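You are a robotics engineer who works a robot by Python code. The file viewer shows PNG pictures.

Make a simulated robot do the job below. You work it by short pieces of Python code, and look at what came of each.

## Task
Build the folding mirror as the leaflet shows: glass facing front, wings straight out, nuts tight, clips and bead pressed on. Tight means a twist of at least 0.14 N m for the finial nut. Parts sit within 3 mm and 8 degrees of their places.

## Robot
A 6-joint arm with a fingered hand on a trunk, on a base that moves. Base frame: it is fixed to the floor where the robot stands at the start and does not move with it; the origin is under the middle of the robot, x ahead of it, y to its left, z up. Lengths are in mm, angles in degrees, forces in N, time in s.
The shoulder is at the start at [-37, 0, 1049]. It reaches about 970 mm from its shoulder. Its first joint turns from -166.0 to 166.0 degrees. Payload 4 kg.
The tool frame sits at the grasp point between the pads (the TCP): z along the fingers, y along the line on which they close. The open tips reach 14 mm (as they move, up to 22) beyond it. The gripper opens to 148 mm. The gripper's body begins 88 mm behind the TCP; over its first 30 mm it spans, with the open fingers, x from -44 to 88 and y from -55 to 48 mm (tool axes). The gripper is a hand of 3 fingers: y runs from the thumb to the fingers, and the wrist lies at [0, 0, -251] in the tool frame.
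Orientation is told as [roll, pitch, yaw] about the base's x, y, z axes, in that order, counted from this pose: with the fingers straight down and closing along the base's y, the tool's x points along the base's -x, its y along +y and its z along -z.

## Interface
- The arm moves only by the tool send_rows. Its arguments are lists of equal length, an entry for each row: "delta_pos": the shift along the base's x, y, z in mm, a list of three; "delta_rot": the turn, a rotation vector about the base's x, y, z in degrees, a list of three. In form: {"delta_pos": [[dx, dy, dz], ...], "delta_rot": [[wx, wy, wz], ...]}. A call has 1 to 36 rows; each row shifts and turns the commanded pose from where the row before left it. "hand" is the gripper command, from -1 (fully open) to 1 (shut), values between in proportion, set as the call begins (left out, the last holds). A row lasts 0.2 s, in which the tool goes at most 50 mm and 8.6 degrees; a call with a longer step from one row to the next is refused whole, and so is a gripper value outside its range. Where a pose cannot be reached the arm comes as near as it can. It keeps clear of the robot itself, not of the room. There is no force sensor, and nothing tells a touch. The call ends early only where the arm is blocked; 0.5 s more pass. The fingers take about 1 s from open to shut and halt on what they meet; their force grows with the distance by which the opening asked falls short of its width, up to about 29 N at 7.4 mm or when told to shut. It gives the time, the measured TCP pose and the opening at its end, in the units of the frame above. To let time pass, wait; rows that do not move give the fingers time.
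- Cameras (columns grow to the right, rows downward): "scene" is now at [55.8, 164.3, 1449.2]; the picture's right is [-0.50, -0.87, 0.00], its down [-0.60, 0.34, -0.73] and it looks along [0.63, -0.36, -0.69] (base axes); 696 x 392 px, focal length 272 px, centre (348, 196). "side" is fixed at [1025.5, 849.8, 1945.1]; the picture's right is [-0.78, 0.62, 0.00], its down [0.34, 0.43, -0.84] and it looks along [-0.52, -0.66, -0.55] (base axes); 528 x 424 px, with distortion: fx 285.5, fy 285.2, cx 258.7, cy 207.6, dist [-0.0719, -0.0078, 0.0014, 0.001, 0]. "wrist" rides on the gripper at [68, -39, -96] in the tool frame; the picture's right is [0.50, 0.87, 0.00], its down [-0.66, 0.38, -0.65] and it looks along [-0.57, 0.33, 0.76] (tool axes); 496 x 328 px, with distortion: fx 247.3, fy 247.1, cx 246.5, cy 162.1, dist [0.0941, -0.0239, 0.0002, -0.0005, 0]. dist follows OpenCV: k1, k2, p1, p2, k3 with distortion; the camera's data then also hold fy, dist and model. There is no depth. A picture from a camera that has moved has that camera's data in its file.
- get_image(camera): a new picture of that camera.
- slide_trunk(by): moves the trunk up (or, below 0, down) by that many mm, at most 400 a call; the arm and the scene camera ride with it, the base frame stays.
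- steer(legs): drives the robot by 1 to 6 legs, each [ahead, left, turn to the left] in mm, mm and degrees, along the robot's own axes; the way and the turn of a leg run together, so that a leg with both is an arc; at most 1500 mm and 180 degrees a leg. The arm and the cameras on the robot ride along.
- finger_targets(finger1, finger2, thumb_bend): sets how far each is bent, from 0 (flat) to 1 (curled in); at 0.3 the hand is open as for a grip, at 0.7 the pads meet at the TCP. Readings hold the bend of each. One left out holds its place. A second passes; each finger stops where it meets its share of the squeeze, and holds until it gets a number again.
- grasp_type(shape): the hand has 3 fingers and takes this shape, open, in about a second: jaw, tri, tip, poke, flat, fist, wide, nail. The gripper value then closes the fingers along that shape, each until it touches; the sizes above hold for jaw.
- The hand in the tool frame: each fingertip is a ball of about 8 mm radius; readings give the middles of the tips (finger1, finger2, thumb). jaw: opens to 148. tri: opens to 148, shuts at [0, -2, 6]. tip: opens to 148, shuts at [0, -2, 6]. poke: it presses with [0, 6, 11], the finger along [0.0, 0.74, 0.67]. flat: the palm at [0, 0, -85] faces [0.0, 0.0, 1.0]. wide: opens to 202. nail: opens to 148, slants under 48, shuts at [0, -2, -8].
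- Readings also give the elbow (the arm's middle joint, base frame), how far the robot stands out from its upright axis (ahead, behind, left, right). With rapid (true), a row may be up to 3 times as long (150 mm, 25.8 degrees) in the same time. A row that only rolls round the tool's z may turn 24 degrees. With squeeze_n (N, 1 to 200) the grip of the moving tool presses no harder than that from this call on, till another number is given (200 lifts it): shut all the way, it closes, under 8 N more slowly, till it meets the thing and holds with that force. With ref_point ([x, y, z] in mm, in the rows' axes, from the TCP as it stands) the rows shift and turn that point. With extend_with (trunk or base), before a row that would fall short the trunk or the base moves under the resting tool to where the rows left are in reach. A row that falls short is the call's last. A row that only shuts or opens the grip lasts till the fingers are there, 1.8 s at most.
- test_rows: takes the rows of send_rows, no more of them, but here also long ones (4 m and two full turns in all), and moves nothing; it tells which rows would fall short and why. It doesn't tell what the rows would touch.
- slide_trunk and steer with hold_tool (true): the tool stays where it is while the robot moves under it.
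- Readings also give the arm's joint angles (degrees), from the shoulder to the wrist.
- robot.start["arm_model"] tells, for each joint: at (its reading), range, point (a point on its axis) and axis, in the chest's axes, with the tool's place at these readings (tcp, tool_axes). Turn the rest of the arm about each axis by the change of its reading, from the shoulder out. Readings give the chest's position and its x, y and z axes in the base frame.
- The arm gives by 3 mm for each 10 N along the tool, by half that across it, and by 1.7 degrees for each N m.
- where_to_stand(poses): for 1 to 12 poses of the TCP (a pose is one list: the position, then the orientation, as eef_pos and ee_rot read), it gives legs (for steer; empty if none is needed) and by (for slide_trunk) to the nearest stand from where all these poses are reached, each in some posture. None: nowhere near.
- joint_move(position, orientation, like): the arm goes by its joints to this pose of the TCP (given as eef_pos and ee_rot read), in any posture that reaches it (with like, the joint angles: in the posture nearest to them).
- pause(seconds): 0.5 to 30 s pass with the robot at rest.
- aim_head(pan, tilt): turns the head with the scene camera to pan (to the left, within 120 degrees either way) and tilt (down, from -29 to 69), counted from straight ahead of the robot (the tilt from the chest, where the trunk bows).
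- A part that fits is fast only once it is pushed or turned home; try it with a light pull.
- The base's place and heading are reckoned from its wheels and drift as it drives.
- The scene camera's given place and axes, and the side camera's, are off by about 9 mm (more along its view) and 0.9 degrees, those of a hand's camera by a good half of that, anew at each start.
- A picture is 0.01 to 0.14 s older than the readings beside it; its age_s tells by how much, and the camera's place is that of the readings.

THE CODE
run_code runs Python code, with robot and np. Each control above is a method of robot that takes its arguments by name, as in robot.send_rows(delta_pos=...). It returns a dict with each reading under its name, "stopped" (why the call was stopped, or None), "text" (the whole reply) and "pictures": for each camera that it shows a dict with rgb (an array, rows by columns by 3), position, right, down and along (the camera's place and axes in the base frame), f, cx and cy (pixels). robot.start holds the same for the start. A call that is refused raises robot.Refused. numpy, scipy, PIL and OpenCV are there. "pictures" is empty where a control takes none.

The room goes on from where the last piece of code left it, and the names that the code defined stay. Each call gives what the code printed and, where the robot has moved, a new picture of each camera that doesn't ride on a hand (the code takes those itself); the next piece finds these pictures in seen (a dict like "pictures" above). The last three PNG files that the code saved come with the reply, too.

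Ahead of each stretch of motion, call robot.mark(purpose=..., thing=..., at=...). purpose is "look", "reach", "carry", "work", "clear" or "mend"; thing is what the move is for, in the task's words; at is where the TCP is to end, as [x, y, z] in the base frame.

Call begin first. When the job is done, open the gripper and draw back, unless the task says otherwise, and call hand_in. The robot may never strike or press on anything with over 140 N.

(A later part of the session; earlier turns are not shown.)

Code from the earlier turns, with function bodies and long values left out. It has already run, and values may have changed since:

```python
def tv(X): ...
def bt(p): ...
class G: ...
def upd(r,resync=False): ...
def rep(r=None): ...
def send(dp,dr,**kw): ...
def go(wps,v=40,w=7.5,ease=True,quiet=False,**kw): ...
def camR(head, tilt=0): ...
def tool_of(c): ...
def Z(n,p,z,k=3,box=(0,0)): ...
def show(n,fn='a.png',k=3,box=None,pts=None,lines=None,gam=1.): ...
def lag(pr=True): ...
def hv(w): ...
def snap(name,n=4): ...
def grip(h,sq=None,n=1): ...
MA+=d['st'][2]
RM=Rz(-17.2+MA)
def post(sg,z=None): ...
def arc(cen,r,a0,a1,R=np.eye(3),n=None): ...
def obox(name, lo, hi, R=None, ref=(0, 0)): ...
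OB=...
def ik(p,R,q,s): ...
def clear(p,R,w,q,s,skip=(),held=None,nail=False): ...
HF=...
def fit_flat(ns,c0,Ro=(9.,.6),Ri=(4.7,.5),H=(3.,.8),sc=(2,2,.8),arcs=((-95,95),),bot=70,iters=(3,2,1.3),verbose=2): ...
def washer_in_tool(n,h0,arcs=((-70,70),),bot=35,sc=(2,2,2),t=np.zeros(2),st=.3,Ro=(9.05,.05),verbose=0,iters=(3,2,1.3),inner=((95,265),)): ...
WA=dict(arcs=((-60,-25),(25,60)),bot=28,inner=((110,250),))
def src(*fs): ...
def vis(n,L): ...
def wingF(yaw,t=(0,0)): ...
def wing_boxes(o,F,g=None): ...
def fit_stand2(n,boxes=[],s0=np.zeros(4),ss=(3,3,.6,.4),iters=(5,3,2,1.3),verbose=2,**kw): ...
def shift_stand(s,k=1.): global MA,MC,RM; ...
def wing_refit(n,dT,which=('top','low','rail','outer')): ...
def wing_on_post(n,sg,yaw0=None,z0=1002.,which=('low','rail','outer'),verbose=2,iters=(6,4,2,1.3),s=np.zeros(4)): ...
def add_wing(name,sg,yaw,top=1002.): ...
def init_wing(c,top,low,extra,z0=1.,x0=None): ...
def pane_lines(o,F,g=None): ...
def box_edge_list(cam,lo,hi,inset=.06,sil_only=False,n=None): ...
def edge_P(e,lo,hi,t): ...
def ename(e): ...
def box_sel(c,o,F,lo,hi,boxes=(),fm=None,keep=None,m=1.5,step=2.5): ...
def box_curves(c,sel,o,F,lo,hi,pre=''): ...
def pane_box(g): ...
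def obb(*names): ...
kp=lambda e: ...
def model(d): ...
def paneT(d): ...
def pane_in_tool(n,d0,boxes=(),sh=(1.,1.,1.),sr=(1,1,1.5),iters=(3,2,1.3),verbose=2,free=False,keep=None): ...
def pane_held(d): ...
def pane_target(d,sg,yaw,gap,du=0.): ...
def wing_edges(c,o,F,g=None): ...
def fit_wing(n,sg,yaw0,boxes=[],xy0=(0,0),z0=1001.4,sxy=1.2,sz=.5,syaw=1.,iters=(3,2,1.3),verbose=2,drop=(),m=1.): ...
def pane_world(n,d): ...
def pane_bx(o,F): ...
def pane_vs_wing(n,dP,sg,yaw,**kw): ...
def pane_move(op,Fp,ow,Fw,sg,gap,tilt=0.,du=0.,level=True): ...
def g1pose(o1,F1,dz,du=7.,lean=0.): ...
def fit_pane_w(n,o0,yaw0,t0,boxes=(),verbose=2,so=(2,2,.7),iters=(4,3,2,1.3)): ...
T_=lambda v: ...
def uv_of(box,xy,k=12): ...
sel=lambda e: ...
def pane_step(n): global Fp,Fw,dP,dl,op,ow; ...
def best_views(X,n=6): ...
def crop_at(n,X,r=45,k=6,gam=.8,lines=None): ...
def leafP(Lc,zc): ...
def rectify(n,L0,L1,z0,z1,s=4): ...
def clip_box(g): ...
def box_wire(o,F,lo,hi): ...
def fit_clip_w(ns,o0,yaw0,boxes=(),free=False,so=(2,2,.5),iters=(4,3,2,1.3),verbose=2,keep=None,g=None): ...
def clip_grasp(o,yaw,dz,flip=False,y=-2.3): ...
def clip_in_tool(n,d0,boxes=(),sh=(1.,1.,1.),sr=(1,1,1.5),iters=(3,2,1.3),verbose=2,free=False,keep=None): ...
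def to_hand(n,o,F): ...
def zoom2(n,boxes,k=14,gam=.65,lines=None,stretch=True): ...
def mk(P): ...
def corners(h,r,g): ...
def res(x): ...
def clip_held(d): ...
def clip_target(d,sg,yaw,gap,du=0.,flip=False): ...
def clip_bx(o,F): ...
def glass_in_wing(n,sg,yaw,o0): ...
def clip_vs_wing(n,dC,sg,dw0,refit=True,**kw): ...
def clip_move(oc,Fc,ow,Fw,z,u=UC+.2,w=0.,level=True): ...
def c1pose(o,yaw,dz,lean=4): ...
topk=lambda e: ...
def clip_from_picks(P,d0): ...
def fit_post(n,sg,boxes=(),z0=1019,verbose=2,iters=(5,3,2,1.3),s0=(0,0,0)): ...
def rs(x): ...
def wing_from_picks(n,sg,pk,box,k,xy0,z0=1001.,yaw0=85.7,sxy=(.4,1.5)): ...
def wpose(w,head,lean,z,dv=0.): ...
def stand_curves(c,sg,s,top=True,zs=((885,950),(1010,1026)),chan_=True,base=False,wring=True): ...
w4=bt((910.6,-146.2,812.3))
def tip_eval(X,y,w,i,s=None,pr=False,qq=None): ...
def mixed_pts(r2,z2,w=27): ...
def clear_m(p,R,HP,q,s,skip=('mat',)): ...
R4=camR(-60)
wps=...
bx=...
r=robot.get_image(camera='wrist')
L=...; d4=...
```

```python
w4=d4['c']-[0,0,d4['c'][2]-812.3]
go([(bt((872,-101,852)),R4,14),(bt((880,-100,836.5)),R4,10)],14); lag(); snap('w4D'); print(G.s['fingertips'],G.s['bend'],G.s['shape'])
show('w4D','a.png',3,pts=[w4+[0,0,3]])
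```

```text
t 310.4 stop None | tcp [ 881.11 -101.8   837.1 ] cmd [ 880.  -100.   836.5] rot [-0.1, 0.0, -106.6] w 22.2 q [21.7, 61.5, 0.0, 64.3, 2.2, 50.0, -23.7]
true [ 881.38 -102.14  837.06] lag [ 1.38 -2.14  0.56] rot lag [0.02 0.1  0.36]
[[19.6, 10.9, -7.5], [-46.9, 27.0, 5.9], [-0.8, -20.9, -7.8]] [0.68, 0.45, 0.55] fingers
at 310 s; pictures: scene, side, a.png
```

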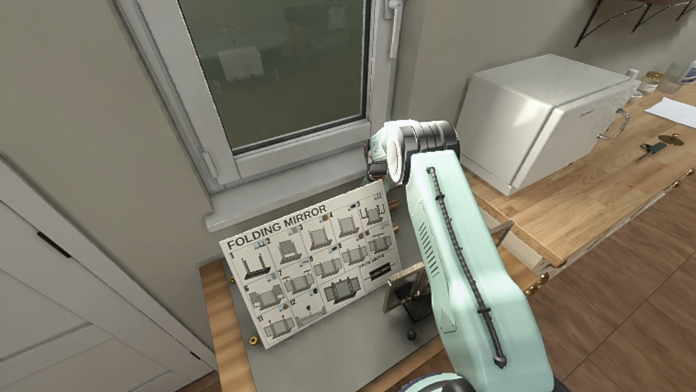

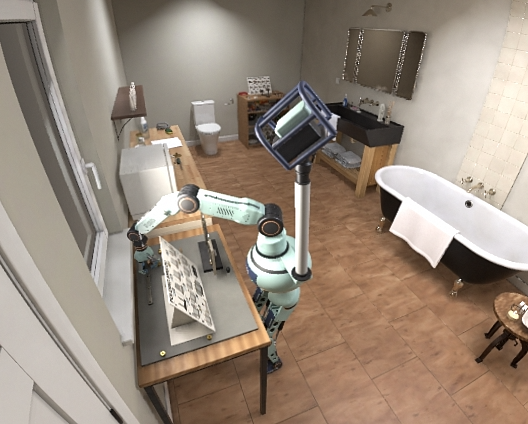

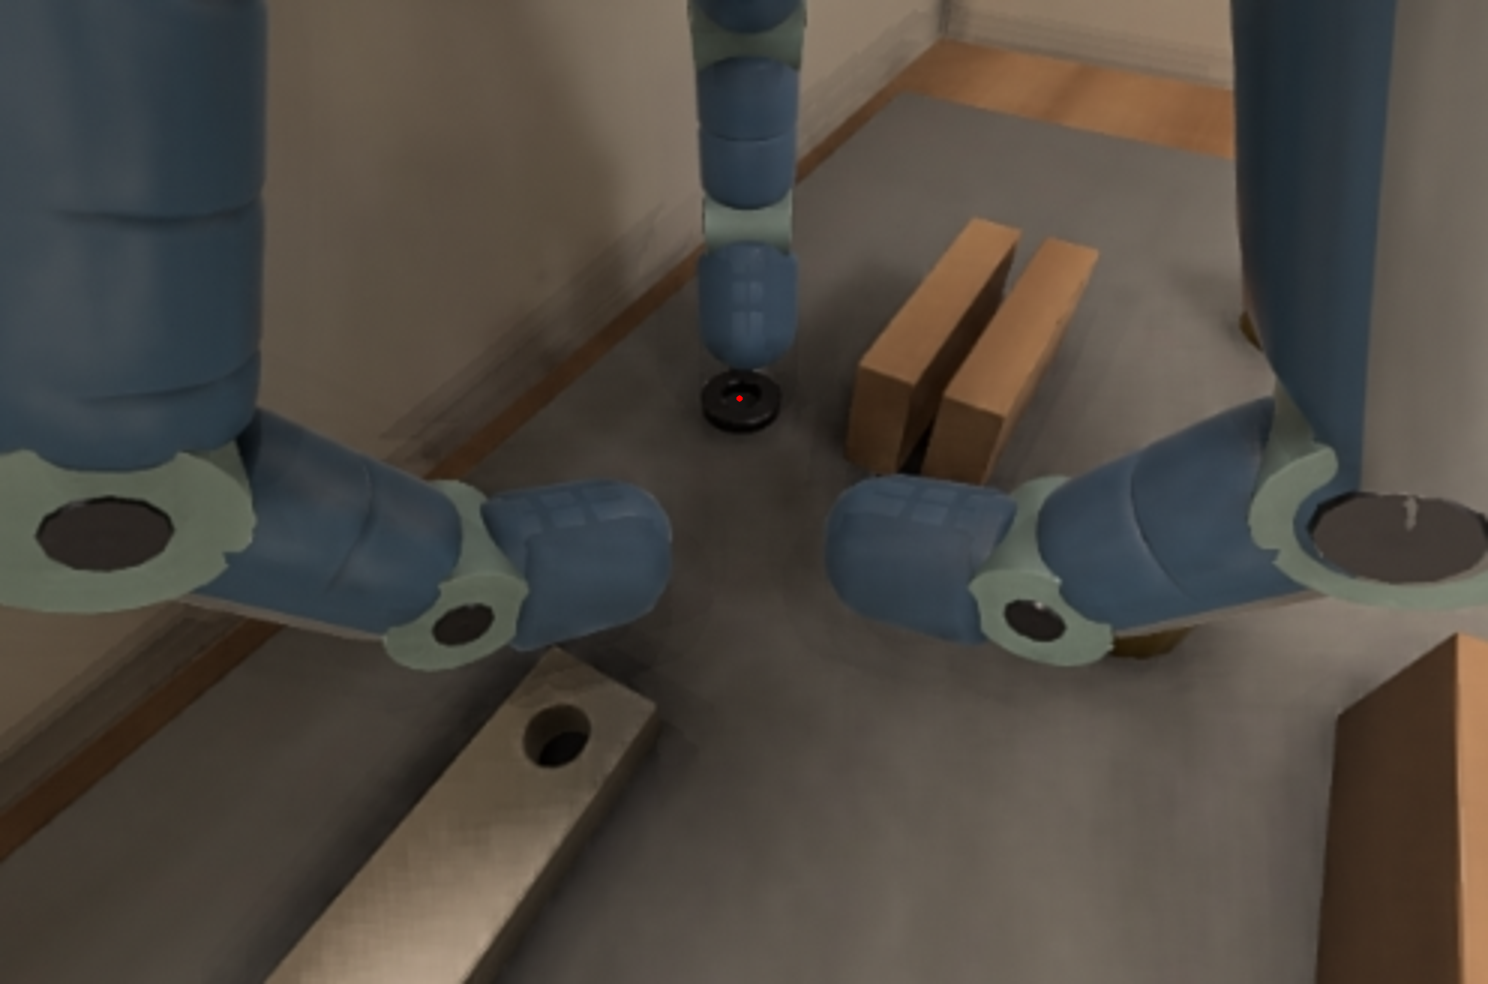

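```python
show('w4D','a.png',10,box=(160,205,240,275),gam=.6)
pT,RT=tool_of('w4D'); tip=pT+RT@np.array(G.s['fingertips'][1]); print('tip',tv(tip),'f1',tv(pT+RT@np.array(G.s['fingertips'][0])))
d4,L=fit_flat(['w4D'],w4+[0,0,3],Ro=(9.05,.05),Ri=(4.5,.1),H=(3.,.05),sc=(2,2,.4),arcs=((-95,-40),(40,95)),bot=70); show('w4D','b.png',10,box=(220,75,280,155),lines=L,gam=.7,pts=[tip])
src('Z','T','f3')
```

```text
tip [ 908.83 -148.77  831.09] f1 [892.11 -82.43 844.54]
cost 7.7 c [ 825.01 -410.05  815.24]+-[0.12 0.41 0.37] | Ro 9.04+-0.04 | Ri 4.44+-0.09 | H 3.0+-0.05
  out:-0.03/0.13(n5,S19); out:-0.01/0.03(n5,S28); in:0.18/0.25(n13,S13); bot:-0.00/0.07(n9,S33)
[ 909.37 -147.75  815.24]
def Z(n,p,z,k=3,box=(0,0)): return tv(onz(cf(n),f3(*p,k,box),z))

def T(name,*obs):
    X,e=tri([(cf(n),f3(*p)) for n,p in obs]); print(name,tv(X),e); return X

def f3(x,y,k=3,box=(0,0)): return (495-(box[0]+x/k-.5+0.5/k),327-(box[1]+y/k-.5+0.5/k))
at 310 s; pictures: a.png, b.png
```

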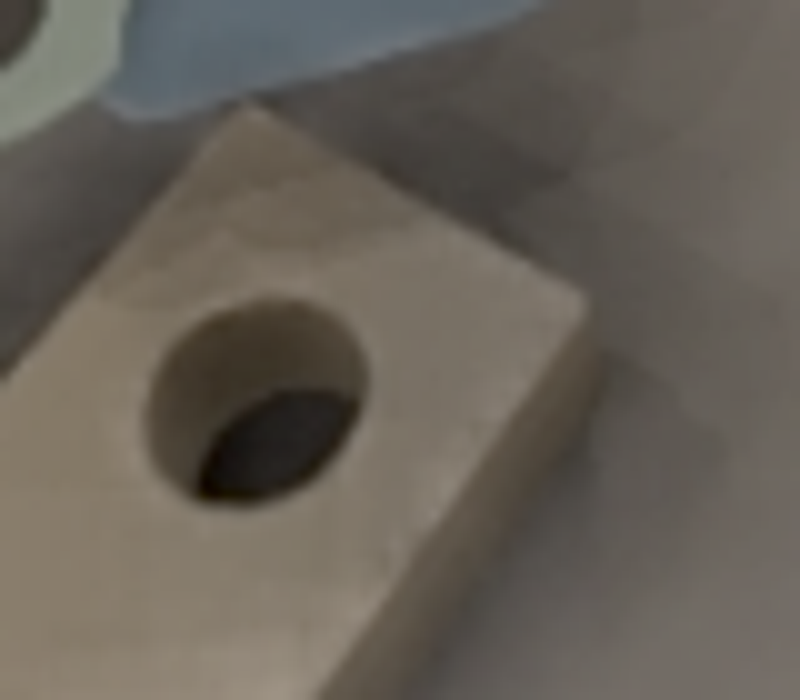

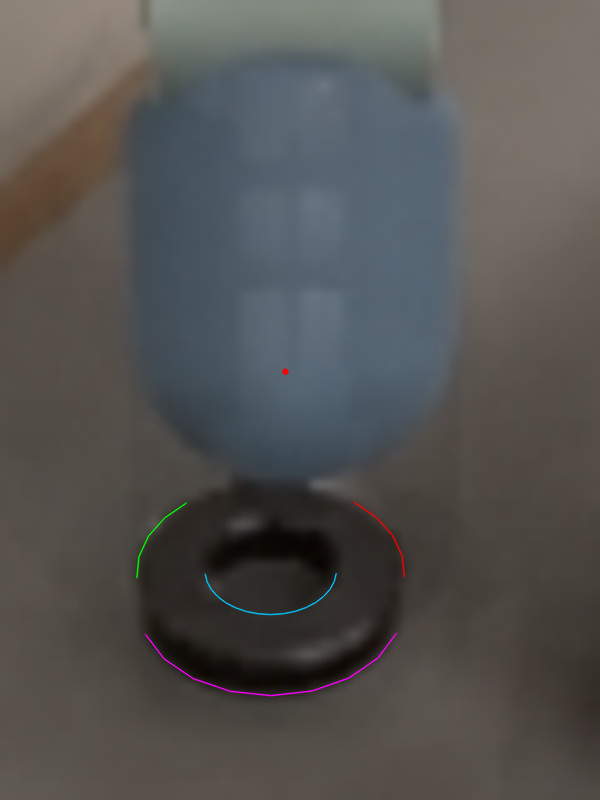

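```python
b_=Z('w4D',(603,388),812.3,10,(160,205)); print(b_,[Z('w4D',(590,305),z,10,(160,205)).round(1) for z in(819,820.3,821.5,823)])
robot.mark(purpose='work',thing='washer',at=(G.p+[0,0,-10]).round(0).tolist())
go([(G.p+T_((1.1,.7,-4)),None,4),(G.p+T_((1.1,.7,-9.8)),None,3)],4,ease=False); lag(); snap('w4E'); print(G.s['fingertips'],G.s['bend'])
pT,RT=tool_of('w4E'); tip=pT+RT@np.array(G.s['fingertips'][1]); print('tip',tv(tip))
show('w4E','a.png',10,box=(210,65,290,155),gam=.7,pts=[tip],lines=[arc(d4['c'],9.05,0,360,np.eye(3),n=30)])
```

```text
[881.25 -75.13 812.3 ] [array([881.9, -76. , 819. ]), array([881.4, -75.5, 820.3]), array([881. , -75.1, 821.5]), array([880.5, -74.6, 823. ])]
t 311.5 stop None | tcp [882.07 -99.83 828.6 ] cmd [881.1 -99.3 826.7] rot [0.3, -0.6, -106.8] w 22.1 q [21.4, 62.1, 0.0, 64.7, 1.7, 48.4, -23.0]
true [882.05 -99.47 829.36] lag [ 0.95 -0.17  2.66] rot lag [-0.57 -0.34  0.23]
[[19.6, 10.9, -7.5], [-47.4, 26.5, 6.2], [-0.8, -20.9, -7.8]] [0.68, 0.45, 0.55]
tip [ 908.94 -146.73  823.79]
at 311 s; pictures: scene, side, a.png
```

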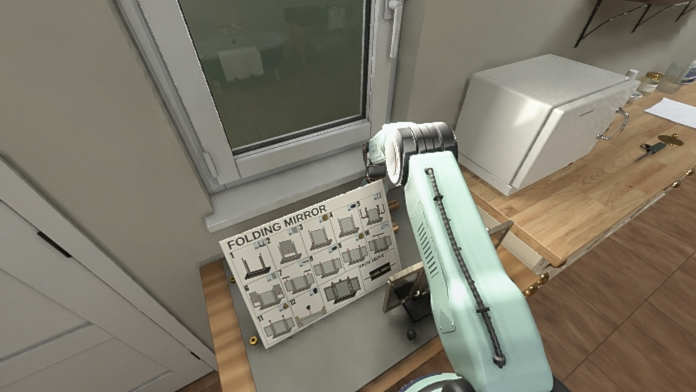

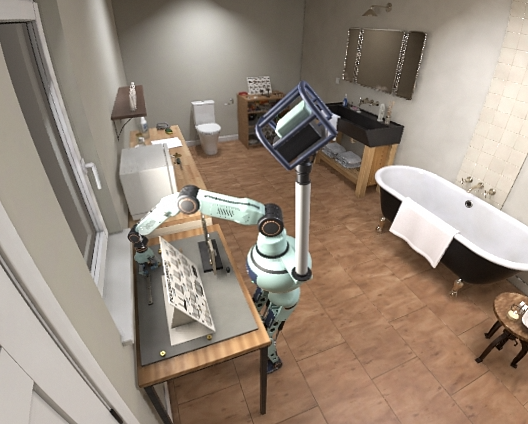

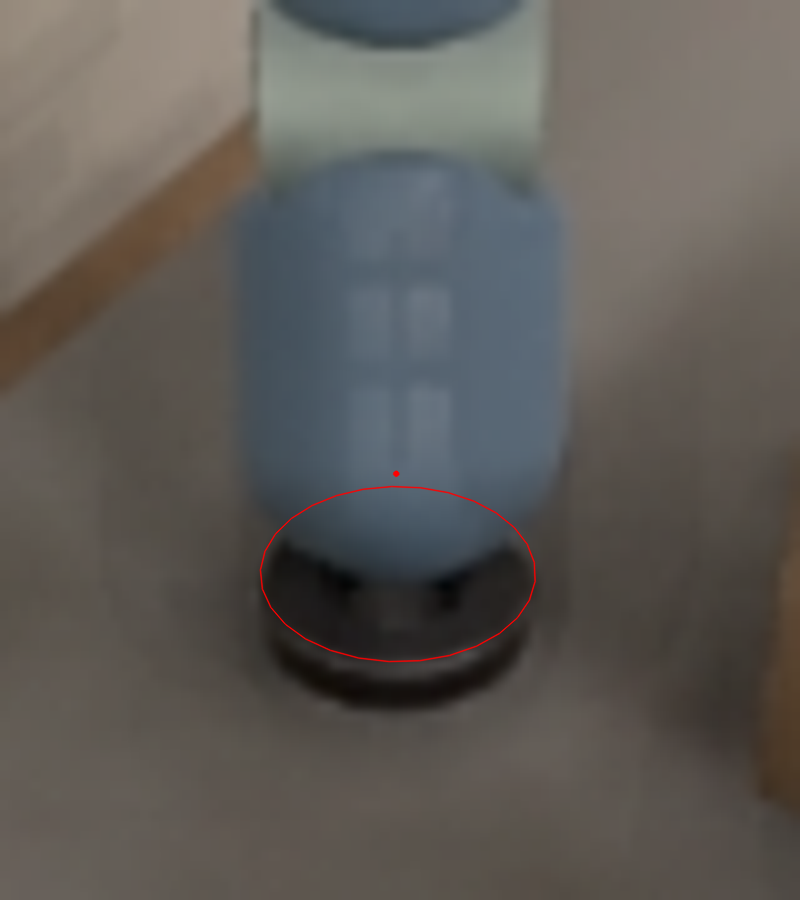

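```python
send([[0,0,.9]],[[0,0,0]]); lag()
upd(robot.finger_targets(finger2=0.63)); rep(); lag(); print(G.s['fingertips'],G.s['bend']); snap('w4F')
show('w4F','a.png',4,box=(120,40,380,240),gam=.7,pts=[d4['c']])
```

```text
true [882.41 -99.54 830.81] lag [ 1.31 -0.24  3.21] rot lag [-0.66 -0.35  0.21]
t 313.1 stop None | tcp [882.74 -99.62 831.2 ] cmd [881.1 -99.3 827.6] rot [0.3, -0.5, -106.7] w 22.0 q [21.4, 62.1, 0.0, 64.4, 1.8, 48.6, -23.2]
true [883.   -99.7  830.89] lag [ 1.9  -0.4   3.29] rot lag [-0.5  -0.4   0.26]
[[19.6, 10.9, -7.5], [-38.7, 24.5, 5.8], [-0.2, -22.3, -7.9]] [0.68, 0.5, 0.56]
at 313 s; pictures: scene, side, a.png
```

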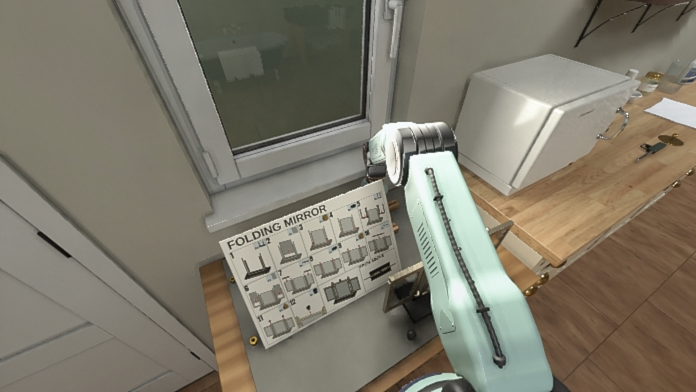

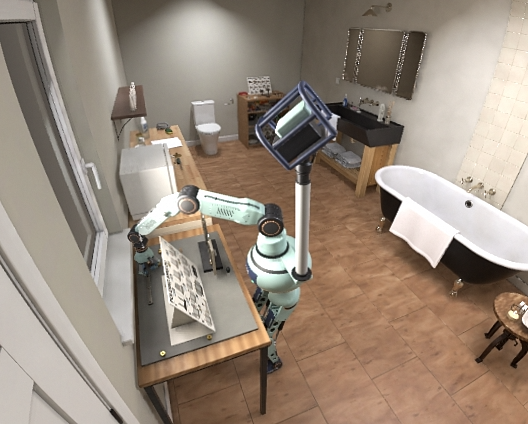

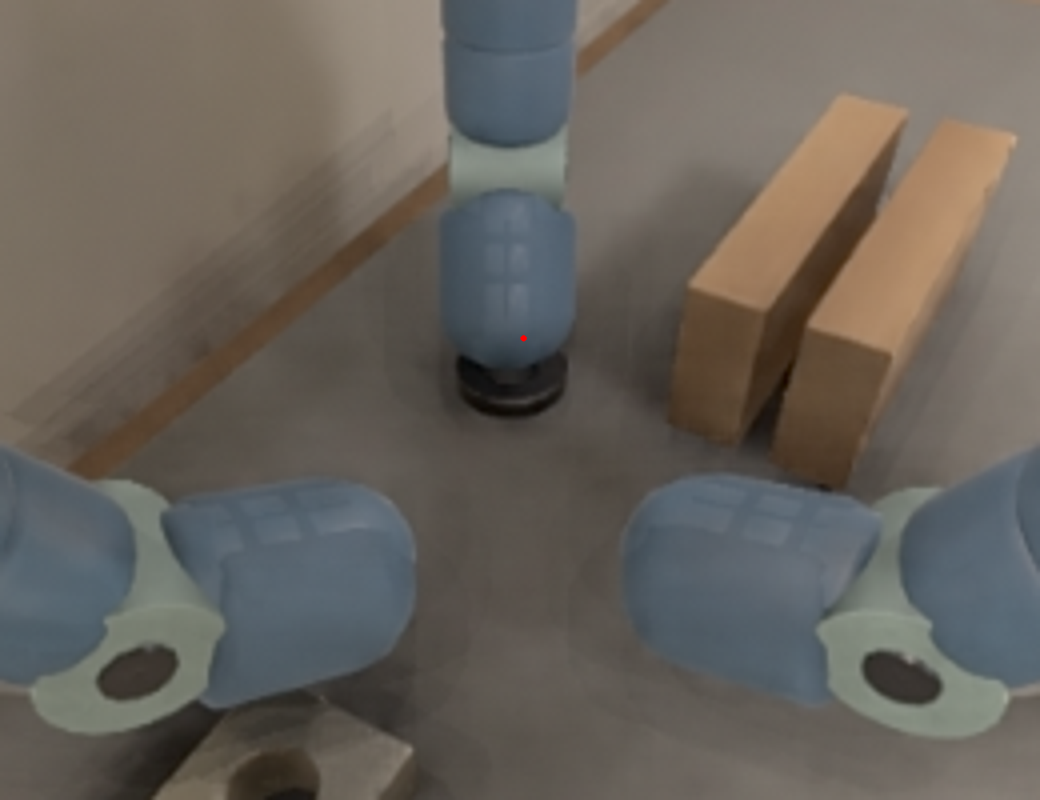

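```python
send([[0,0,0]]*6,[[0,0,0]]*6); rep(); lag(); print(G.s['fingertips'],G.s['bend']); snap('w4G')
show('w4G','a.png',4,box=(120,40,380,240),gam=.7,pts=[d4['c']])
```

```text
t 314.7 stop None | tcp [882.64 -99.65 831.1 ] cmd [881.1 -99.3 827.6] rot [0.3, -0.5, -106.7] w 22.0 q [21.4, 62.1, 0.0, 64.4, 1.8, 48.6, -23.2]
true [882.96 -99.76 830.83] lag [ 1.86 -0.46  3.23] rot lag [-0.49 -0.39  0.26]
[[19.6, 10.9, -7.5], [-38.7, 24.5, 5.8], [-0.2, -22.3, -7.9]] [0.68, 0.5, 0.56]
at 315 s; pictures: scene, side, a.png
```

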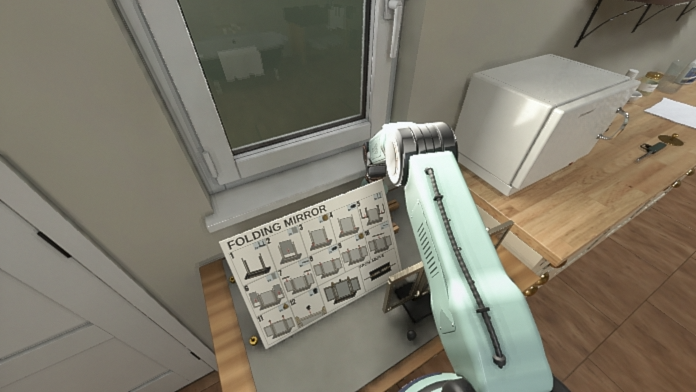

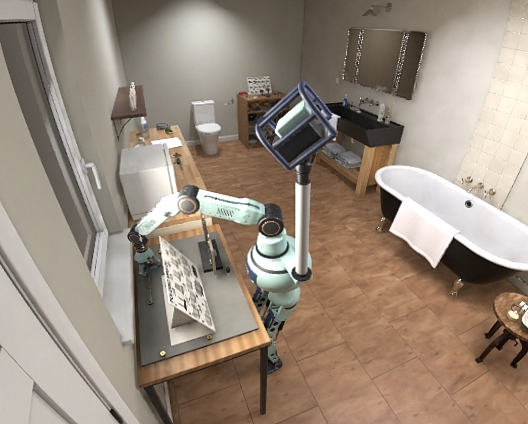

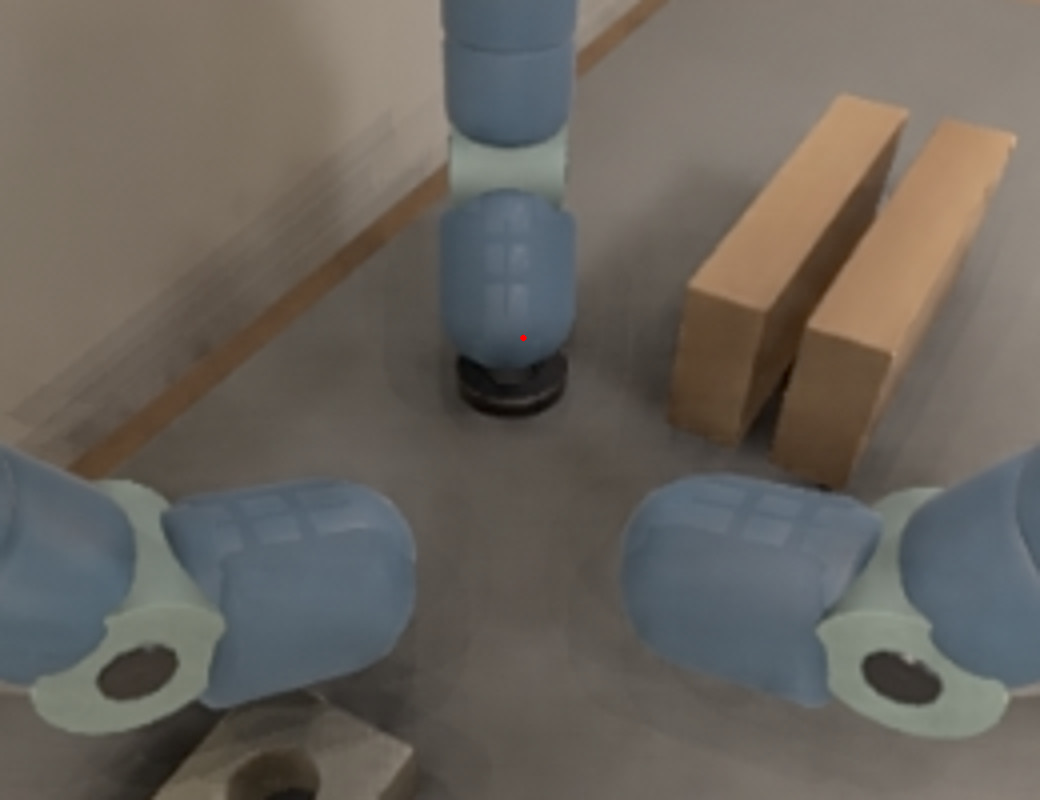

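```python
for n,cmd in(('w4D',bt((880,-100,836.5))),('w4E',bt((881.1,-99.3,826.7))),('w4G',G.p)):
    s_=G.pics[n]['s']; qm=np.array(s_['joint angles']); qc,_e=ik(cmd,G.R,qm,s_); print(n,(qm-qc).round(2),clear(*tool_of(n),27,qm,s_,skip=('mat',),nail=True)[:4],tv(s_['chest position']))
pT,RT=tool_of('w4G'); d5,L=fit_flat(['w4G'],d4['c']+T_((-3,8,0)),Ro=(9.05,.05),Ri=(4.5,.05),H=(3.,.05),sc=(2,2,.4),arcs=((-120,-80),(80,120)),bot=70,iters=(4,3,2,1.3)); print('tip',tv(pT+RT@np.array(G.s['fingertips'][1])))
show('w4G','a.png',10,box=(210,75,290,165),gam=.7,lines=L)
```

```text
w4D [-0.01  0.29  0.   -0.75 -0.05  0.54 -0.2 ] [(6.4, 'sill', 'body-112'), (11.8, 'bar', 'finger'), (13.8, 'standC', 'finger'), (18.5, 'fin1', 'finger')] [ 253.37  141.55 1164.9 ]
w4E [-0.16 -0.54  0.    0.66 -0.56 -0.67  0.37] [(3.5, 'bar', 'finger'), (10.9, 'sill', 'body-124'), (12.5, 'standC', 'finger'), (17.2, 'fin1', 'finger')] [ 252.61  141.63 1165.7 ]
w4G [-0.17 -0.37  0.    0.22 -0.46 -0.48  0.18] [(5.0, 'bar', 'finger'), (9.7, 'sill', 'body-112'), (13.6, 'standC', 'finger'), (17.6, 'fin1', 'finger')] [ 252.87  141.5  1165.6 ]
cost 12.6 c [ 825.2  -402.77  815.28]+-[0.12 0.4  0.37] | Ro 9.05+-0.04 | Ri 4.5+-0.05 | H 3.0+-0.05
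  out:0.01/0.17(n5,S30); out:0.07/0.10(n5,S24); in:0.13/0.19(n13,S12); bot:-0.02/0.15(n9,S37)
[ 907.4  -140.74  815.28]
tip [ 907.8  -138.31  825.52]
at 315 s; pictures: a.png
```

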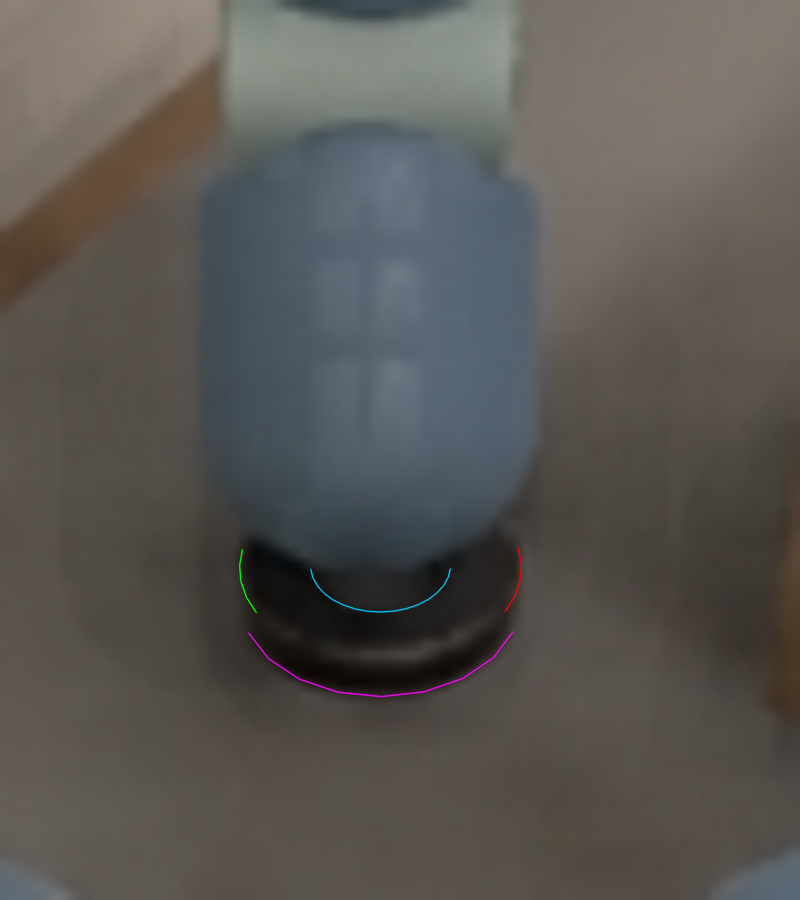

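```python
send([T_((-1,1.5,1.0)),T_((-2,3,0)),T_((-2,3,0)),T_((-2,3,0))],[[0,0,0]]*4); rep(); lag(); print(G.s['fingertips'],G.s['bend']); snap('w4H')
pT,RT=tool_of('w4H'); tip=pT+RT@np.array(G.s['fingertips'][1]); print('tip',tv(tip))
show('w4H','a.png',4,box=(120,40,380,240),gam=.7,pts=[d5['c']])
```

```text
t 316.0 stop None | tcp [875.24 -89.28 829.3 ] cmd [874.1 -88.8 828.6] rot [0.1, -0.2, -106.6] w 22.0 q [20.9, 60.6, 0.0, 67.9, 2.1, 47.0, -22.9]
true [875.03 -89.57 829.01] lag [ 0.93 -0.77  0.41] rot lag [-0.13 -0.08  0.33]
[[19.6, 10.9, -7.5], [-30.3, 17.1, 5.2], [-0.2, -22.3, -7.9]] [0.68, 0.55, 0.57]
tip [ 892.34 -119.75  823.62]
at 316 s; pictures: scene, side, a.png
```

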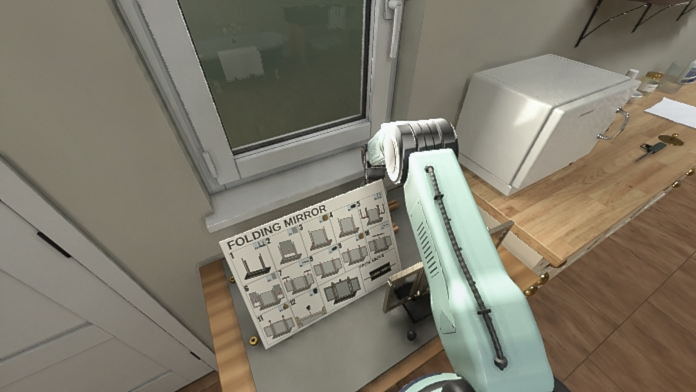

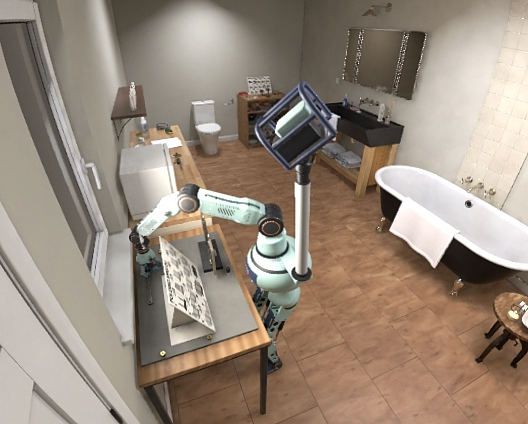

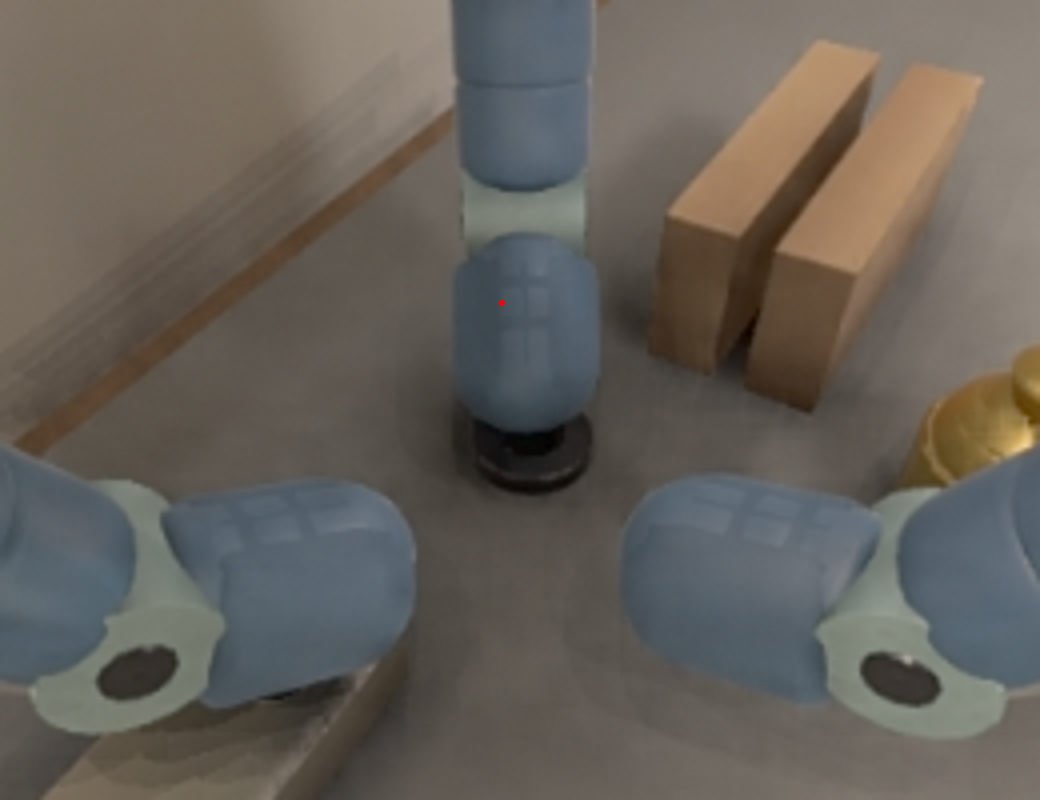

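```python
robot.mark(purpose='reach',thing='washer',at=bt((890,-115,812)).round(0).tolist())
send([[0,0,5],T_((1,-2,5))],[[0,0,0]]*2)
go([(bt((879,-101,838)),camR(-66))],6,3,ease=False,hand=hv(29)); send([[0,0,0]]*2,[[0,0,0]]*2); lag(); print(G.s['fingertips'],G.s['bend'],G.s['shape']); snap('w4I')
show('w4I','a.png',3,gam=.8,pts=[bt((890,-116,815.3))])
```

```text
t 318.2 stop None | tcp [ 879.65 -102.15  835.4 ] cmd [ 879. -101.  838.] rot [-0.1, 0.1, -112.9] w 29.7 q [21.9, 61.2, 0.0, 65.0, 2.3, 49.6, -17.7]
true [ 879.45 -101.67  835.85] lag [ 0.45 -0.67 -2.15] rot lag [0.04 0.08 0.23]
[[20.1, 11.5, -8.5], [-19.3, 10.8, -8.2], [0.0, -22.3, -8.1]] [0.67, 0.67, 0.56] nail
at 319 s; pictures: scene, side, a.png
```

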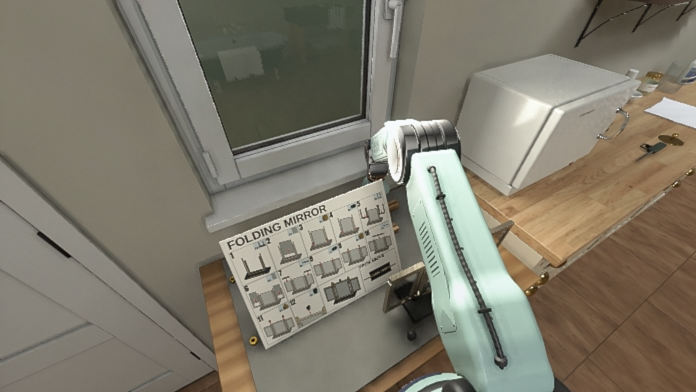

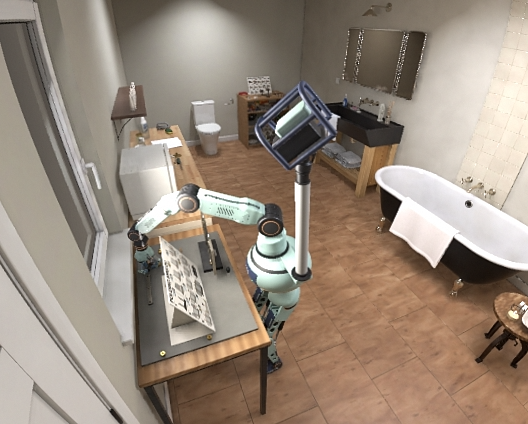

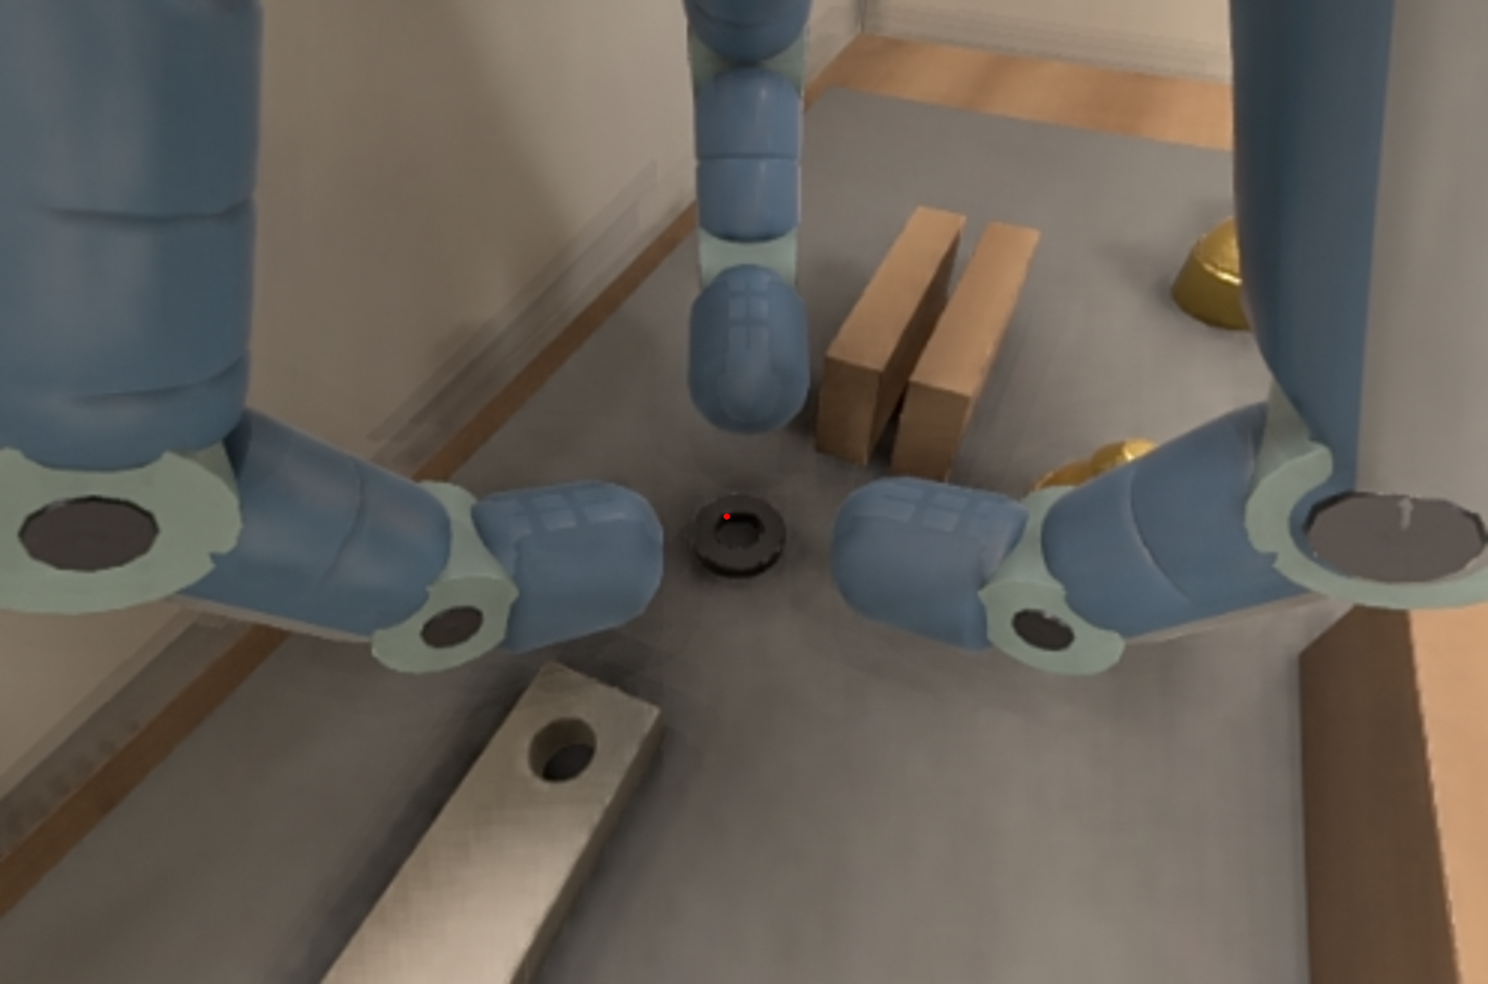

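```python
d5,L=fit_flat(['w4I'],bt((886,-113,815.3)),Ro=(9.05,.05),Ri=(4.5,.05),H=(3.,.05),sc=(2,2,.4),iters=(5,3,2,1.3)); show('w4I','a.png',10,box=(215,145,280,205),gam=.7,lines=L)
w4=d5['c']-[0,0,d5['c'][2]-812.3]
print('holder corners',Z('w4I',(817,450),812.3),Z('w4I',(867,465),812.3),'fin1',Z('w4A',(663*1.5,455*1.5),818))
OB['bar']=obox('bar',(880,-76,810),(900,124,821))
for hd in(-58,-62,-66,-70,-74,-78):
    p,R=wpose(w4,hd,0,812); q_,e=ik(p,R,np.array(G.s['joint angles']),G.s); print(hd,clear(p,R,29,q_,G.s,skip=('mat',),nail=True)[:5])
```

```text
cost 13.3 c [ 813.32 -371.    815.2 ]+-[0.11 0.3  0.38] | Ro 9.02+-0.04 | Ri 4.51+-0.05 | H 2.99+-0.05
  out:0.09/0.22(n19,S18); in:-0.04/0.20(n17,S14); bot:0.13/0.13(n9,S32)
[ 886.66 -113.9   815.2 ]
holder corners [ 881.16 -142.64  812.3 ] [ 870.08 -142.82  812.3 ] fin1 [ 824.08 -132.3   818.  ]
-58 [(-2.3, 'fin1', 'finger'), (1.3, 'bar', 'finger'), (9.6, 'standC', 'finger'), (12.4, 'sill', 'body-136'), (23.8, 'leaf', 'forearm')]
-62 [(0.9, 'fin1', 'finger'), (3.4, 'bar', 'finger'), (8.0, 'standC', 'finger'), (12.4, 'sill', 'body-136'), (23.8, 'leaf', 'forearm')]
-66 [(4.1, 'fin1', 'finger'), (5.6, 'bar', 'finger'), (6.4, 'standC', 'finger'), (12.5, 'sill', 'body-136'), (23.8, 'leaf', 'forearm')]
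-70 [(4.5, 'standC', 'finger'), (7.3, 'fin1', 'finger'), (7.8, 'bar', 'finger'), (12.6, 'sill', 'body-136'), (23.8, 'leaf', 'forearm')]
-74 [(2.6, 'standC', 'finger'), (10.0, 'bar', 'finger'), (10.5, 'fin1', 'finger'), (12.5, 'sill', 'body-136'), (23.8, 'leaf', 'forearm')]
-78 [(0.7, 'standC', 'finger'), (12.2, 'bar', 'finger'), (12.5, 'sill', 'body-136'), (13.6, 'fin1', 'finger'), (21.4, 'wall', 'finger')]
at 319 s; pictures: a.png
```

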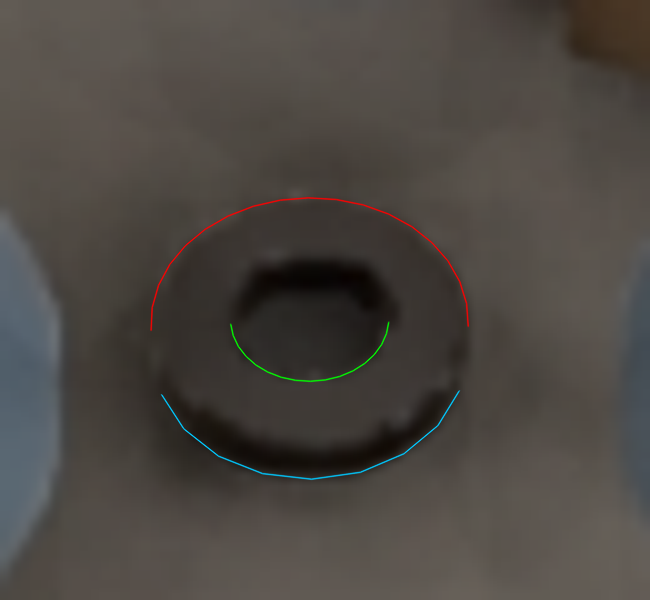

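```python
p818,Rg=wpose(w4,-68,0,818.0); off=T_((-.6,.7,-.2))
go([(p818+off+[0,0,6],Rg,8),(p818+off,Rg,5)],8); lag(); snap('w4J')
pT,RT=tool_of('w4J'); h0=HF.T@((w4+[0,0,3]-pT)@RT); print(h0)
d_,L=washer_in_tool('w4J',h0,sc=(2,2,.7),verbose=2); show('w4J','a.png',3,lines=vis('w4J',L),gam=.8)
```

```text
t 320.4 stop None | tcp [ 886.63 -112.86  817.8 ] cmd [ 886.74 -113.75  817.8 ] rot [-0.2, 0.1, -114.8] w 29.7 q [22.5, 65.4, 0.0, 59.6, 2.3, 51.0, -16.4]
true [ 886.66 -113.36  817.97] lag [-0.07  0.39  0.17] rot lag [0.16 0.12 0.15]
[ 0.51 -0.21 -2.67]
cost 13.5 h [ 0.89 -1.06 -2.36]+-[0.41 0.11 0.55] | t [-0.   -0.02]+-[0.3 0.3] | Ro 9.05+-0.05
  out:-0.20/0.56(n12,S6); in:-0.40/0.40(n16,S13); bot:0.06/0.06(n9,S32)
washer top in tool (fwd,left,up) [ 0.89 -1.06 -2.36] tilt [-0.   -0.02]
at 320 s; pictures: scene, side, a.png
```

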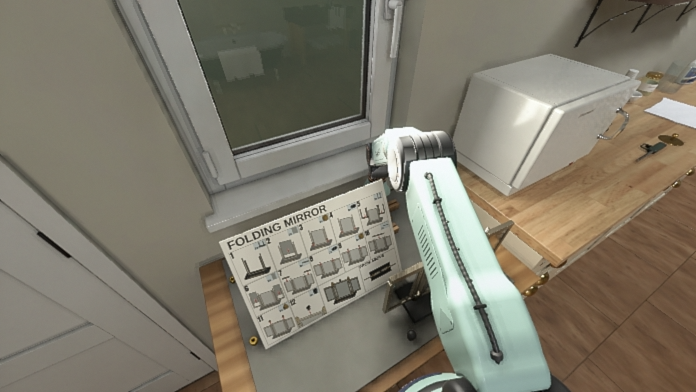

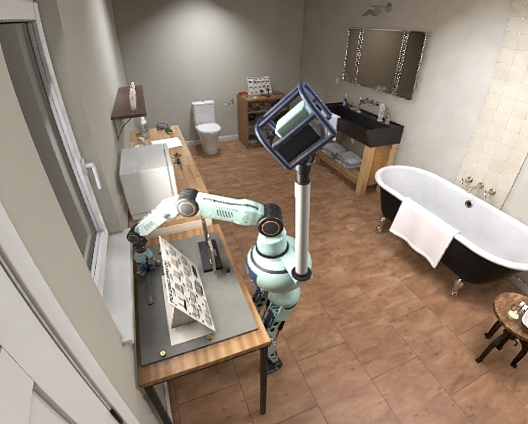

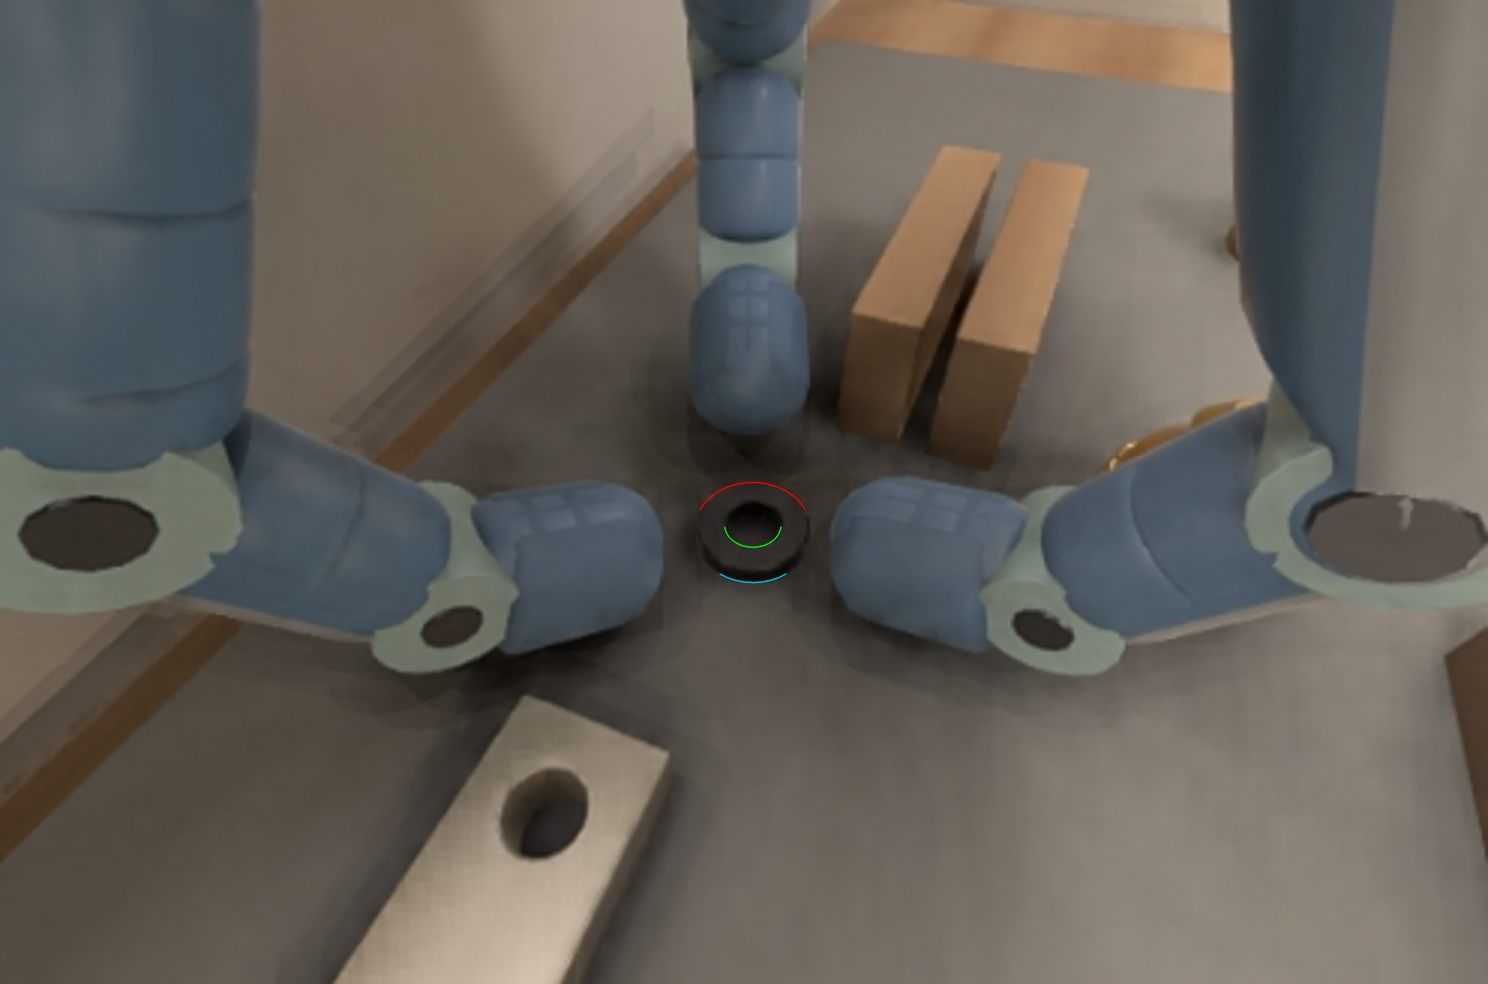

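```python
send([[0,0,-3],[0,0,-2.9]],[[0,0,0]]*2); rep(); lag()
grip(1,5,1); grip(1,5,3); snap('w4K')
d_,L=washer_in_tool('w4K',np.array([.8,-1,3.0]),verbose=2,**WA); show('w4K','a.png',6,box=(150,110,350,240),lines=vis('w4K',L),gam=.7)
```

```text
t 321.1 stop None | tcp [ 888.05 -112.74  813.  ] cmd [ 886.74 -113.75  811.9 ] rot [-0.2, 0.2, -114.8] w 29.8 q [22.5, 66.2, 0.0, 58.8, 2.3, 50.9, -16.4]
true [ 887.98 -113.5   812.5 ] lag [1.24 0.25 0.6 ] rot lag [0.16 0.19 0.18]
t 322.6 stop None | tcp [ 888.02 -112.96  813.5 ] cmd [ 886.74 -113.75  811.9 ] rot [-0.2, 0.1, -114.8] w 13.7 q [22.5, 66.2, 0.0, 58.8, 2.2, 50.9, -16.4]
[[11.5, 5.8, -9.1], [-12.7, 7.5, -8.6], [0.5, -15.1, -9.3]] [0.72, 0.72, 0.59]
t 323.3 stop None | tcp [ 887.75 -113.46  812.7 ] cmd [ 886.74 -113.75  811.9 ] rot [-0.2, 0.1, -114.8] w 13.7 q [22.5, 66.2, 0.0, 58.8, 2.3, 50.9, -16.4]
[[11.5, 5.8, -9.1], [-12.7, 7.5, -8.6], [0.5, -15.1, -9.3]] [0.72, 0.72, 0.59]
cost 13.7 h [ 0.94 -1.44  2.98]+-[0.52 0.1  0.63] | t [ 0.02 -0.  ]+-[0.29 0.29] | Ro 9.04+-0.05
  out:-0.11/0.23(n5,S6); out:-0.07/0.10(n4,S17); in:-0.19/0.21(n10,S9); bot:0.11/0.16(n9,S20)
washer top in tool (fwd,left,up) [ 0.94 -1.44  2.98] tilt [ 0.02 -0.  ]
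at 323 s; pictures: scene, side, a.png
```

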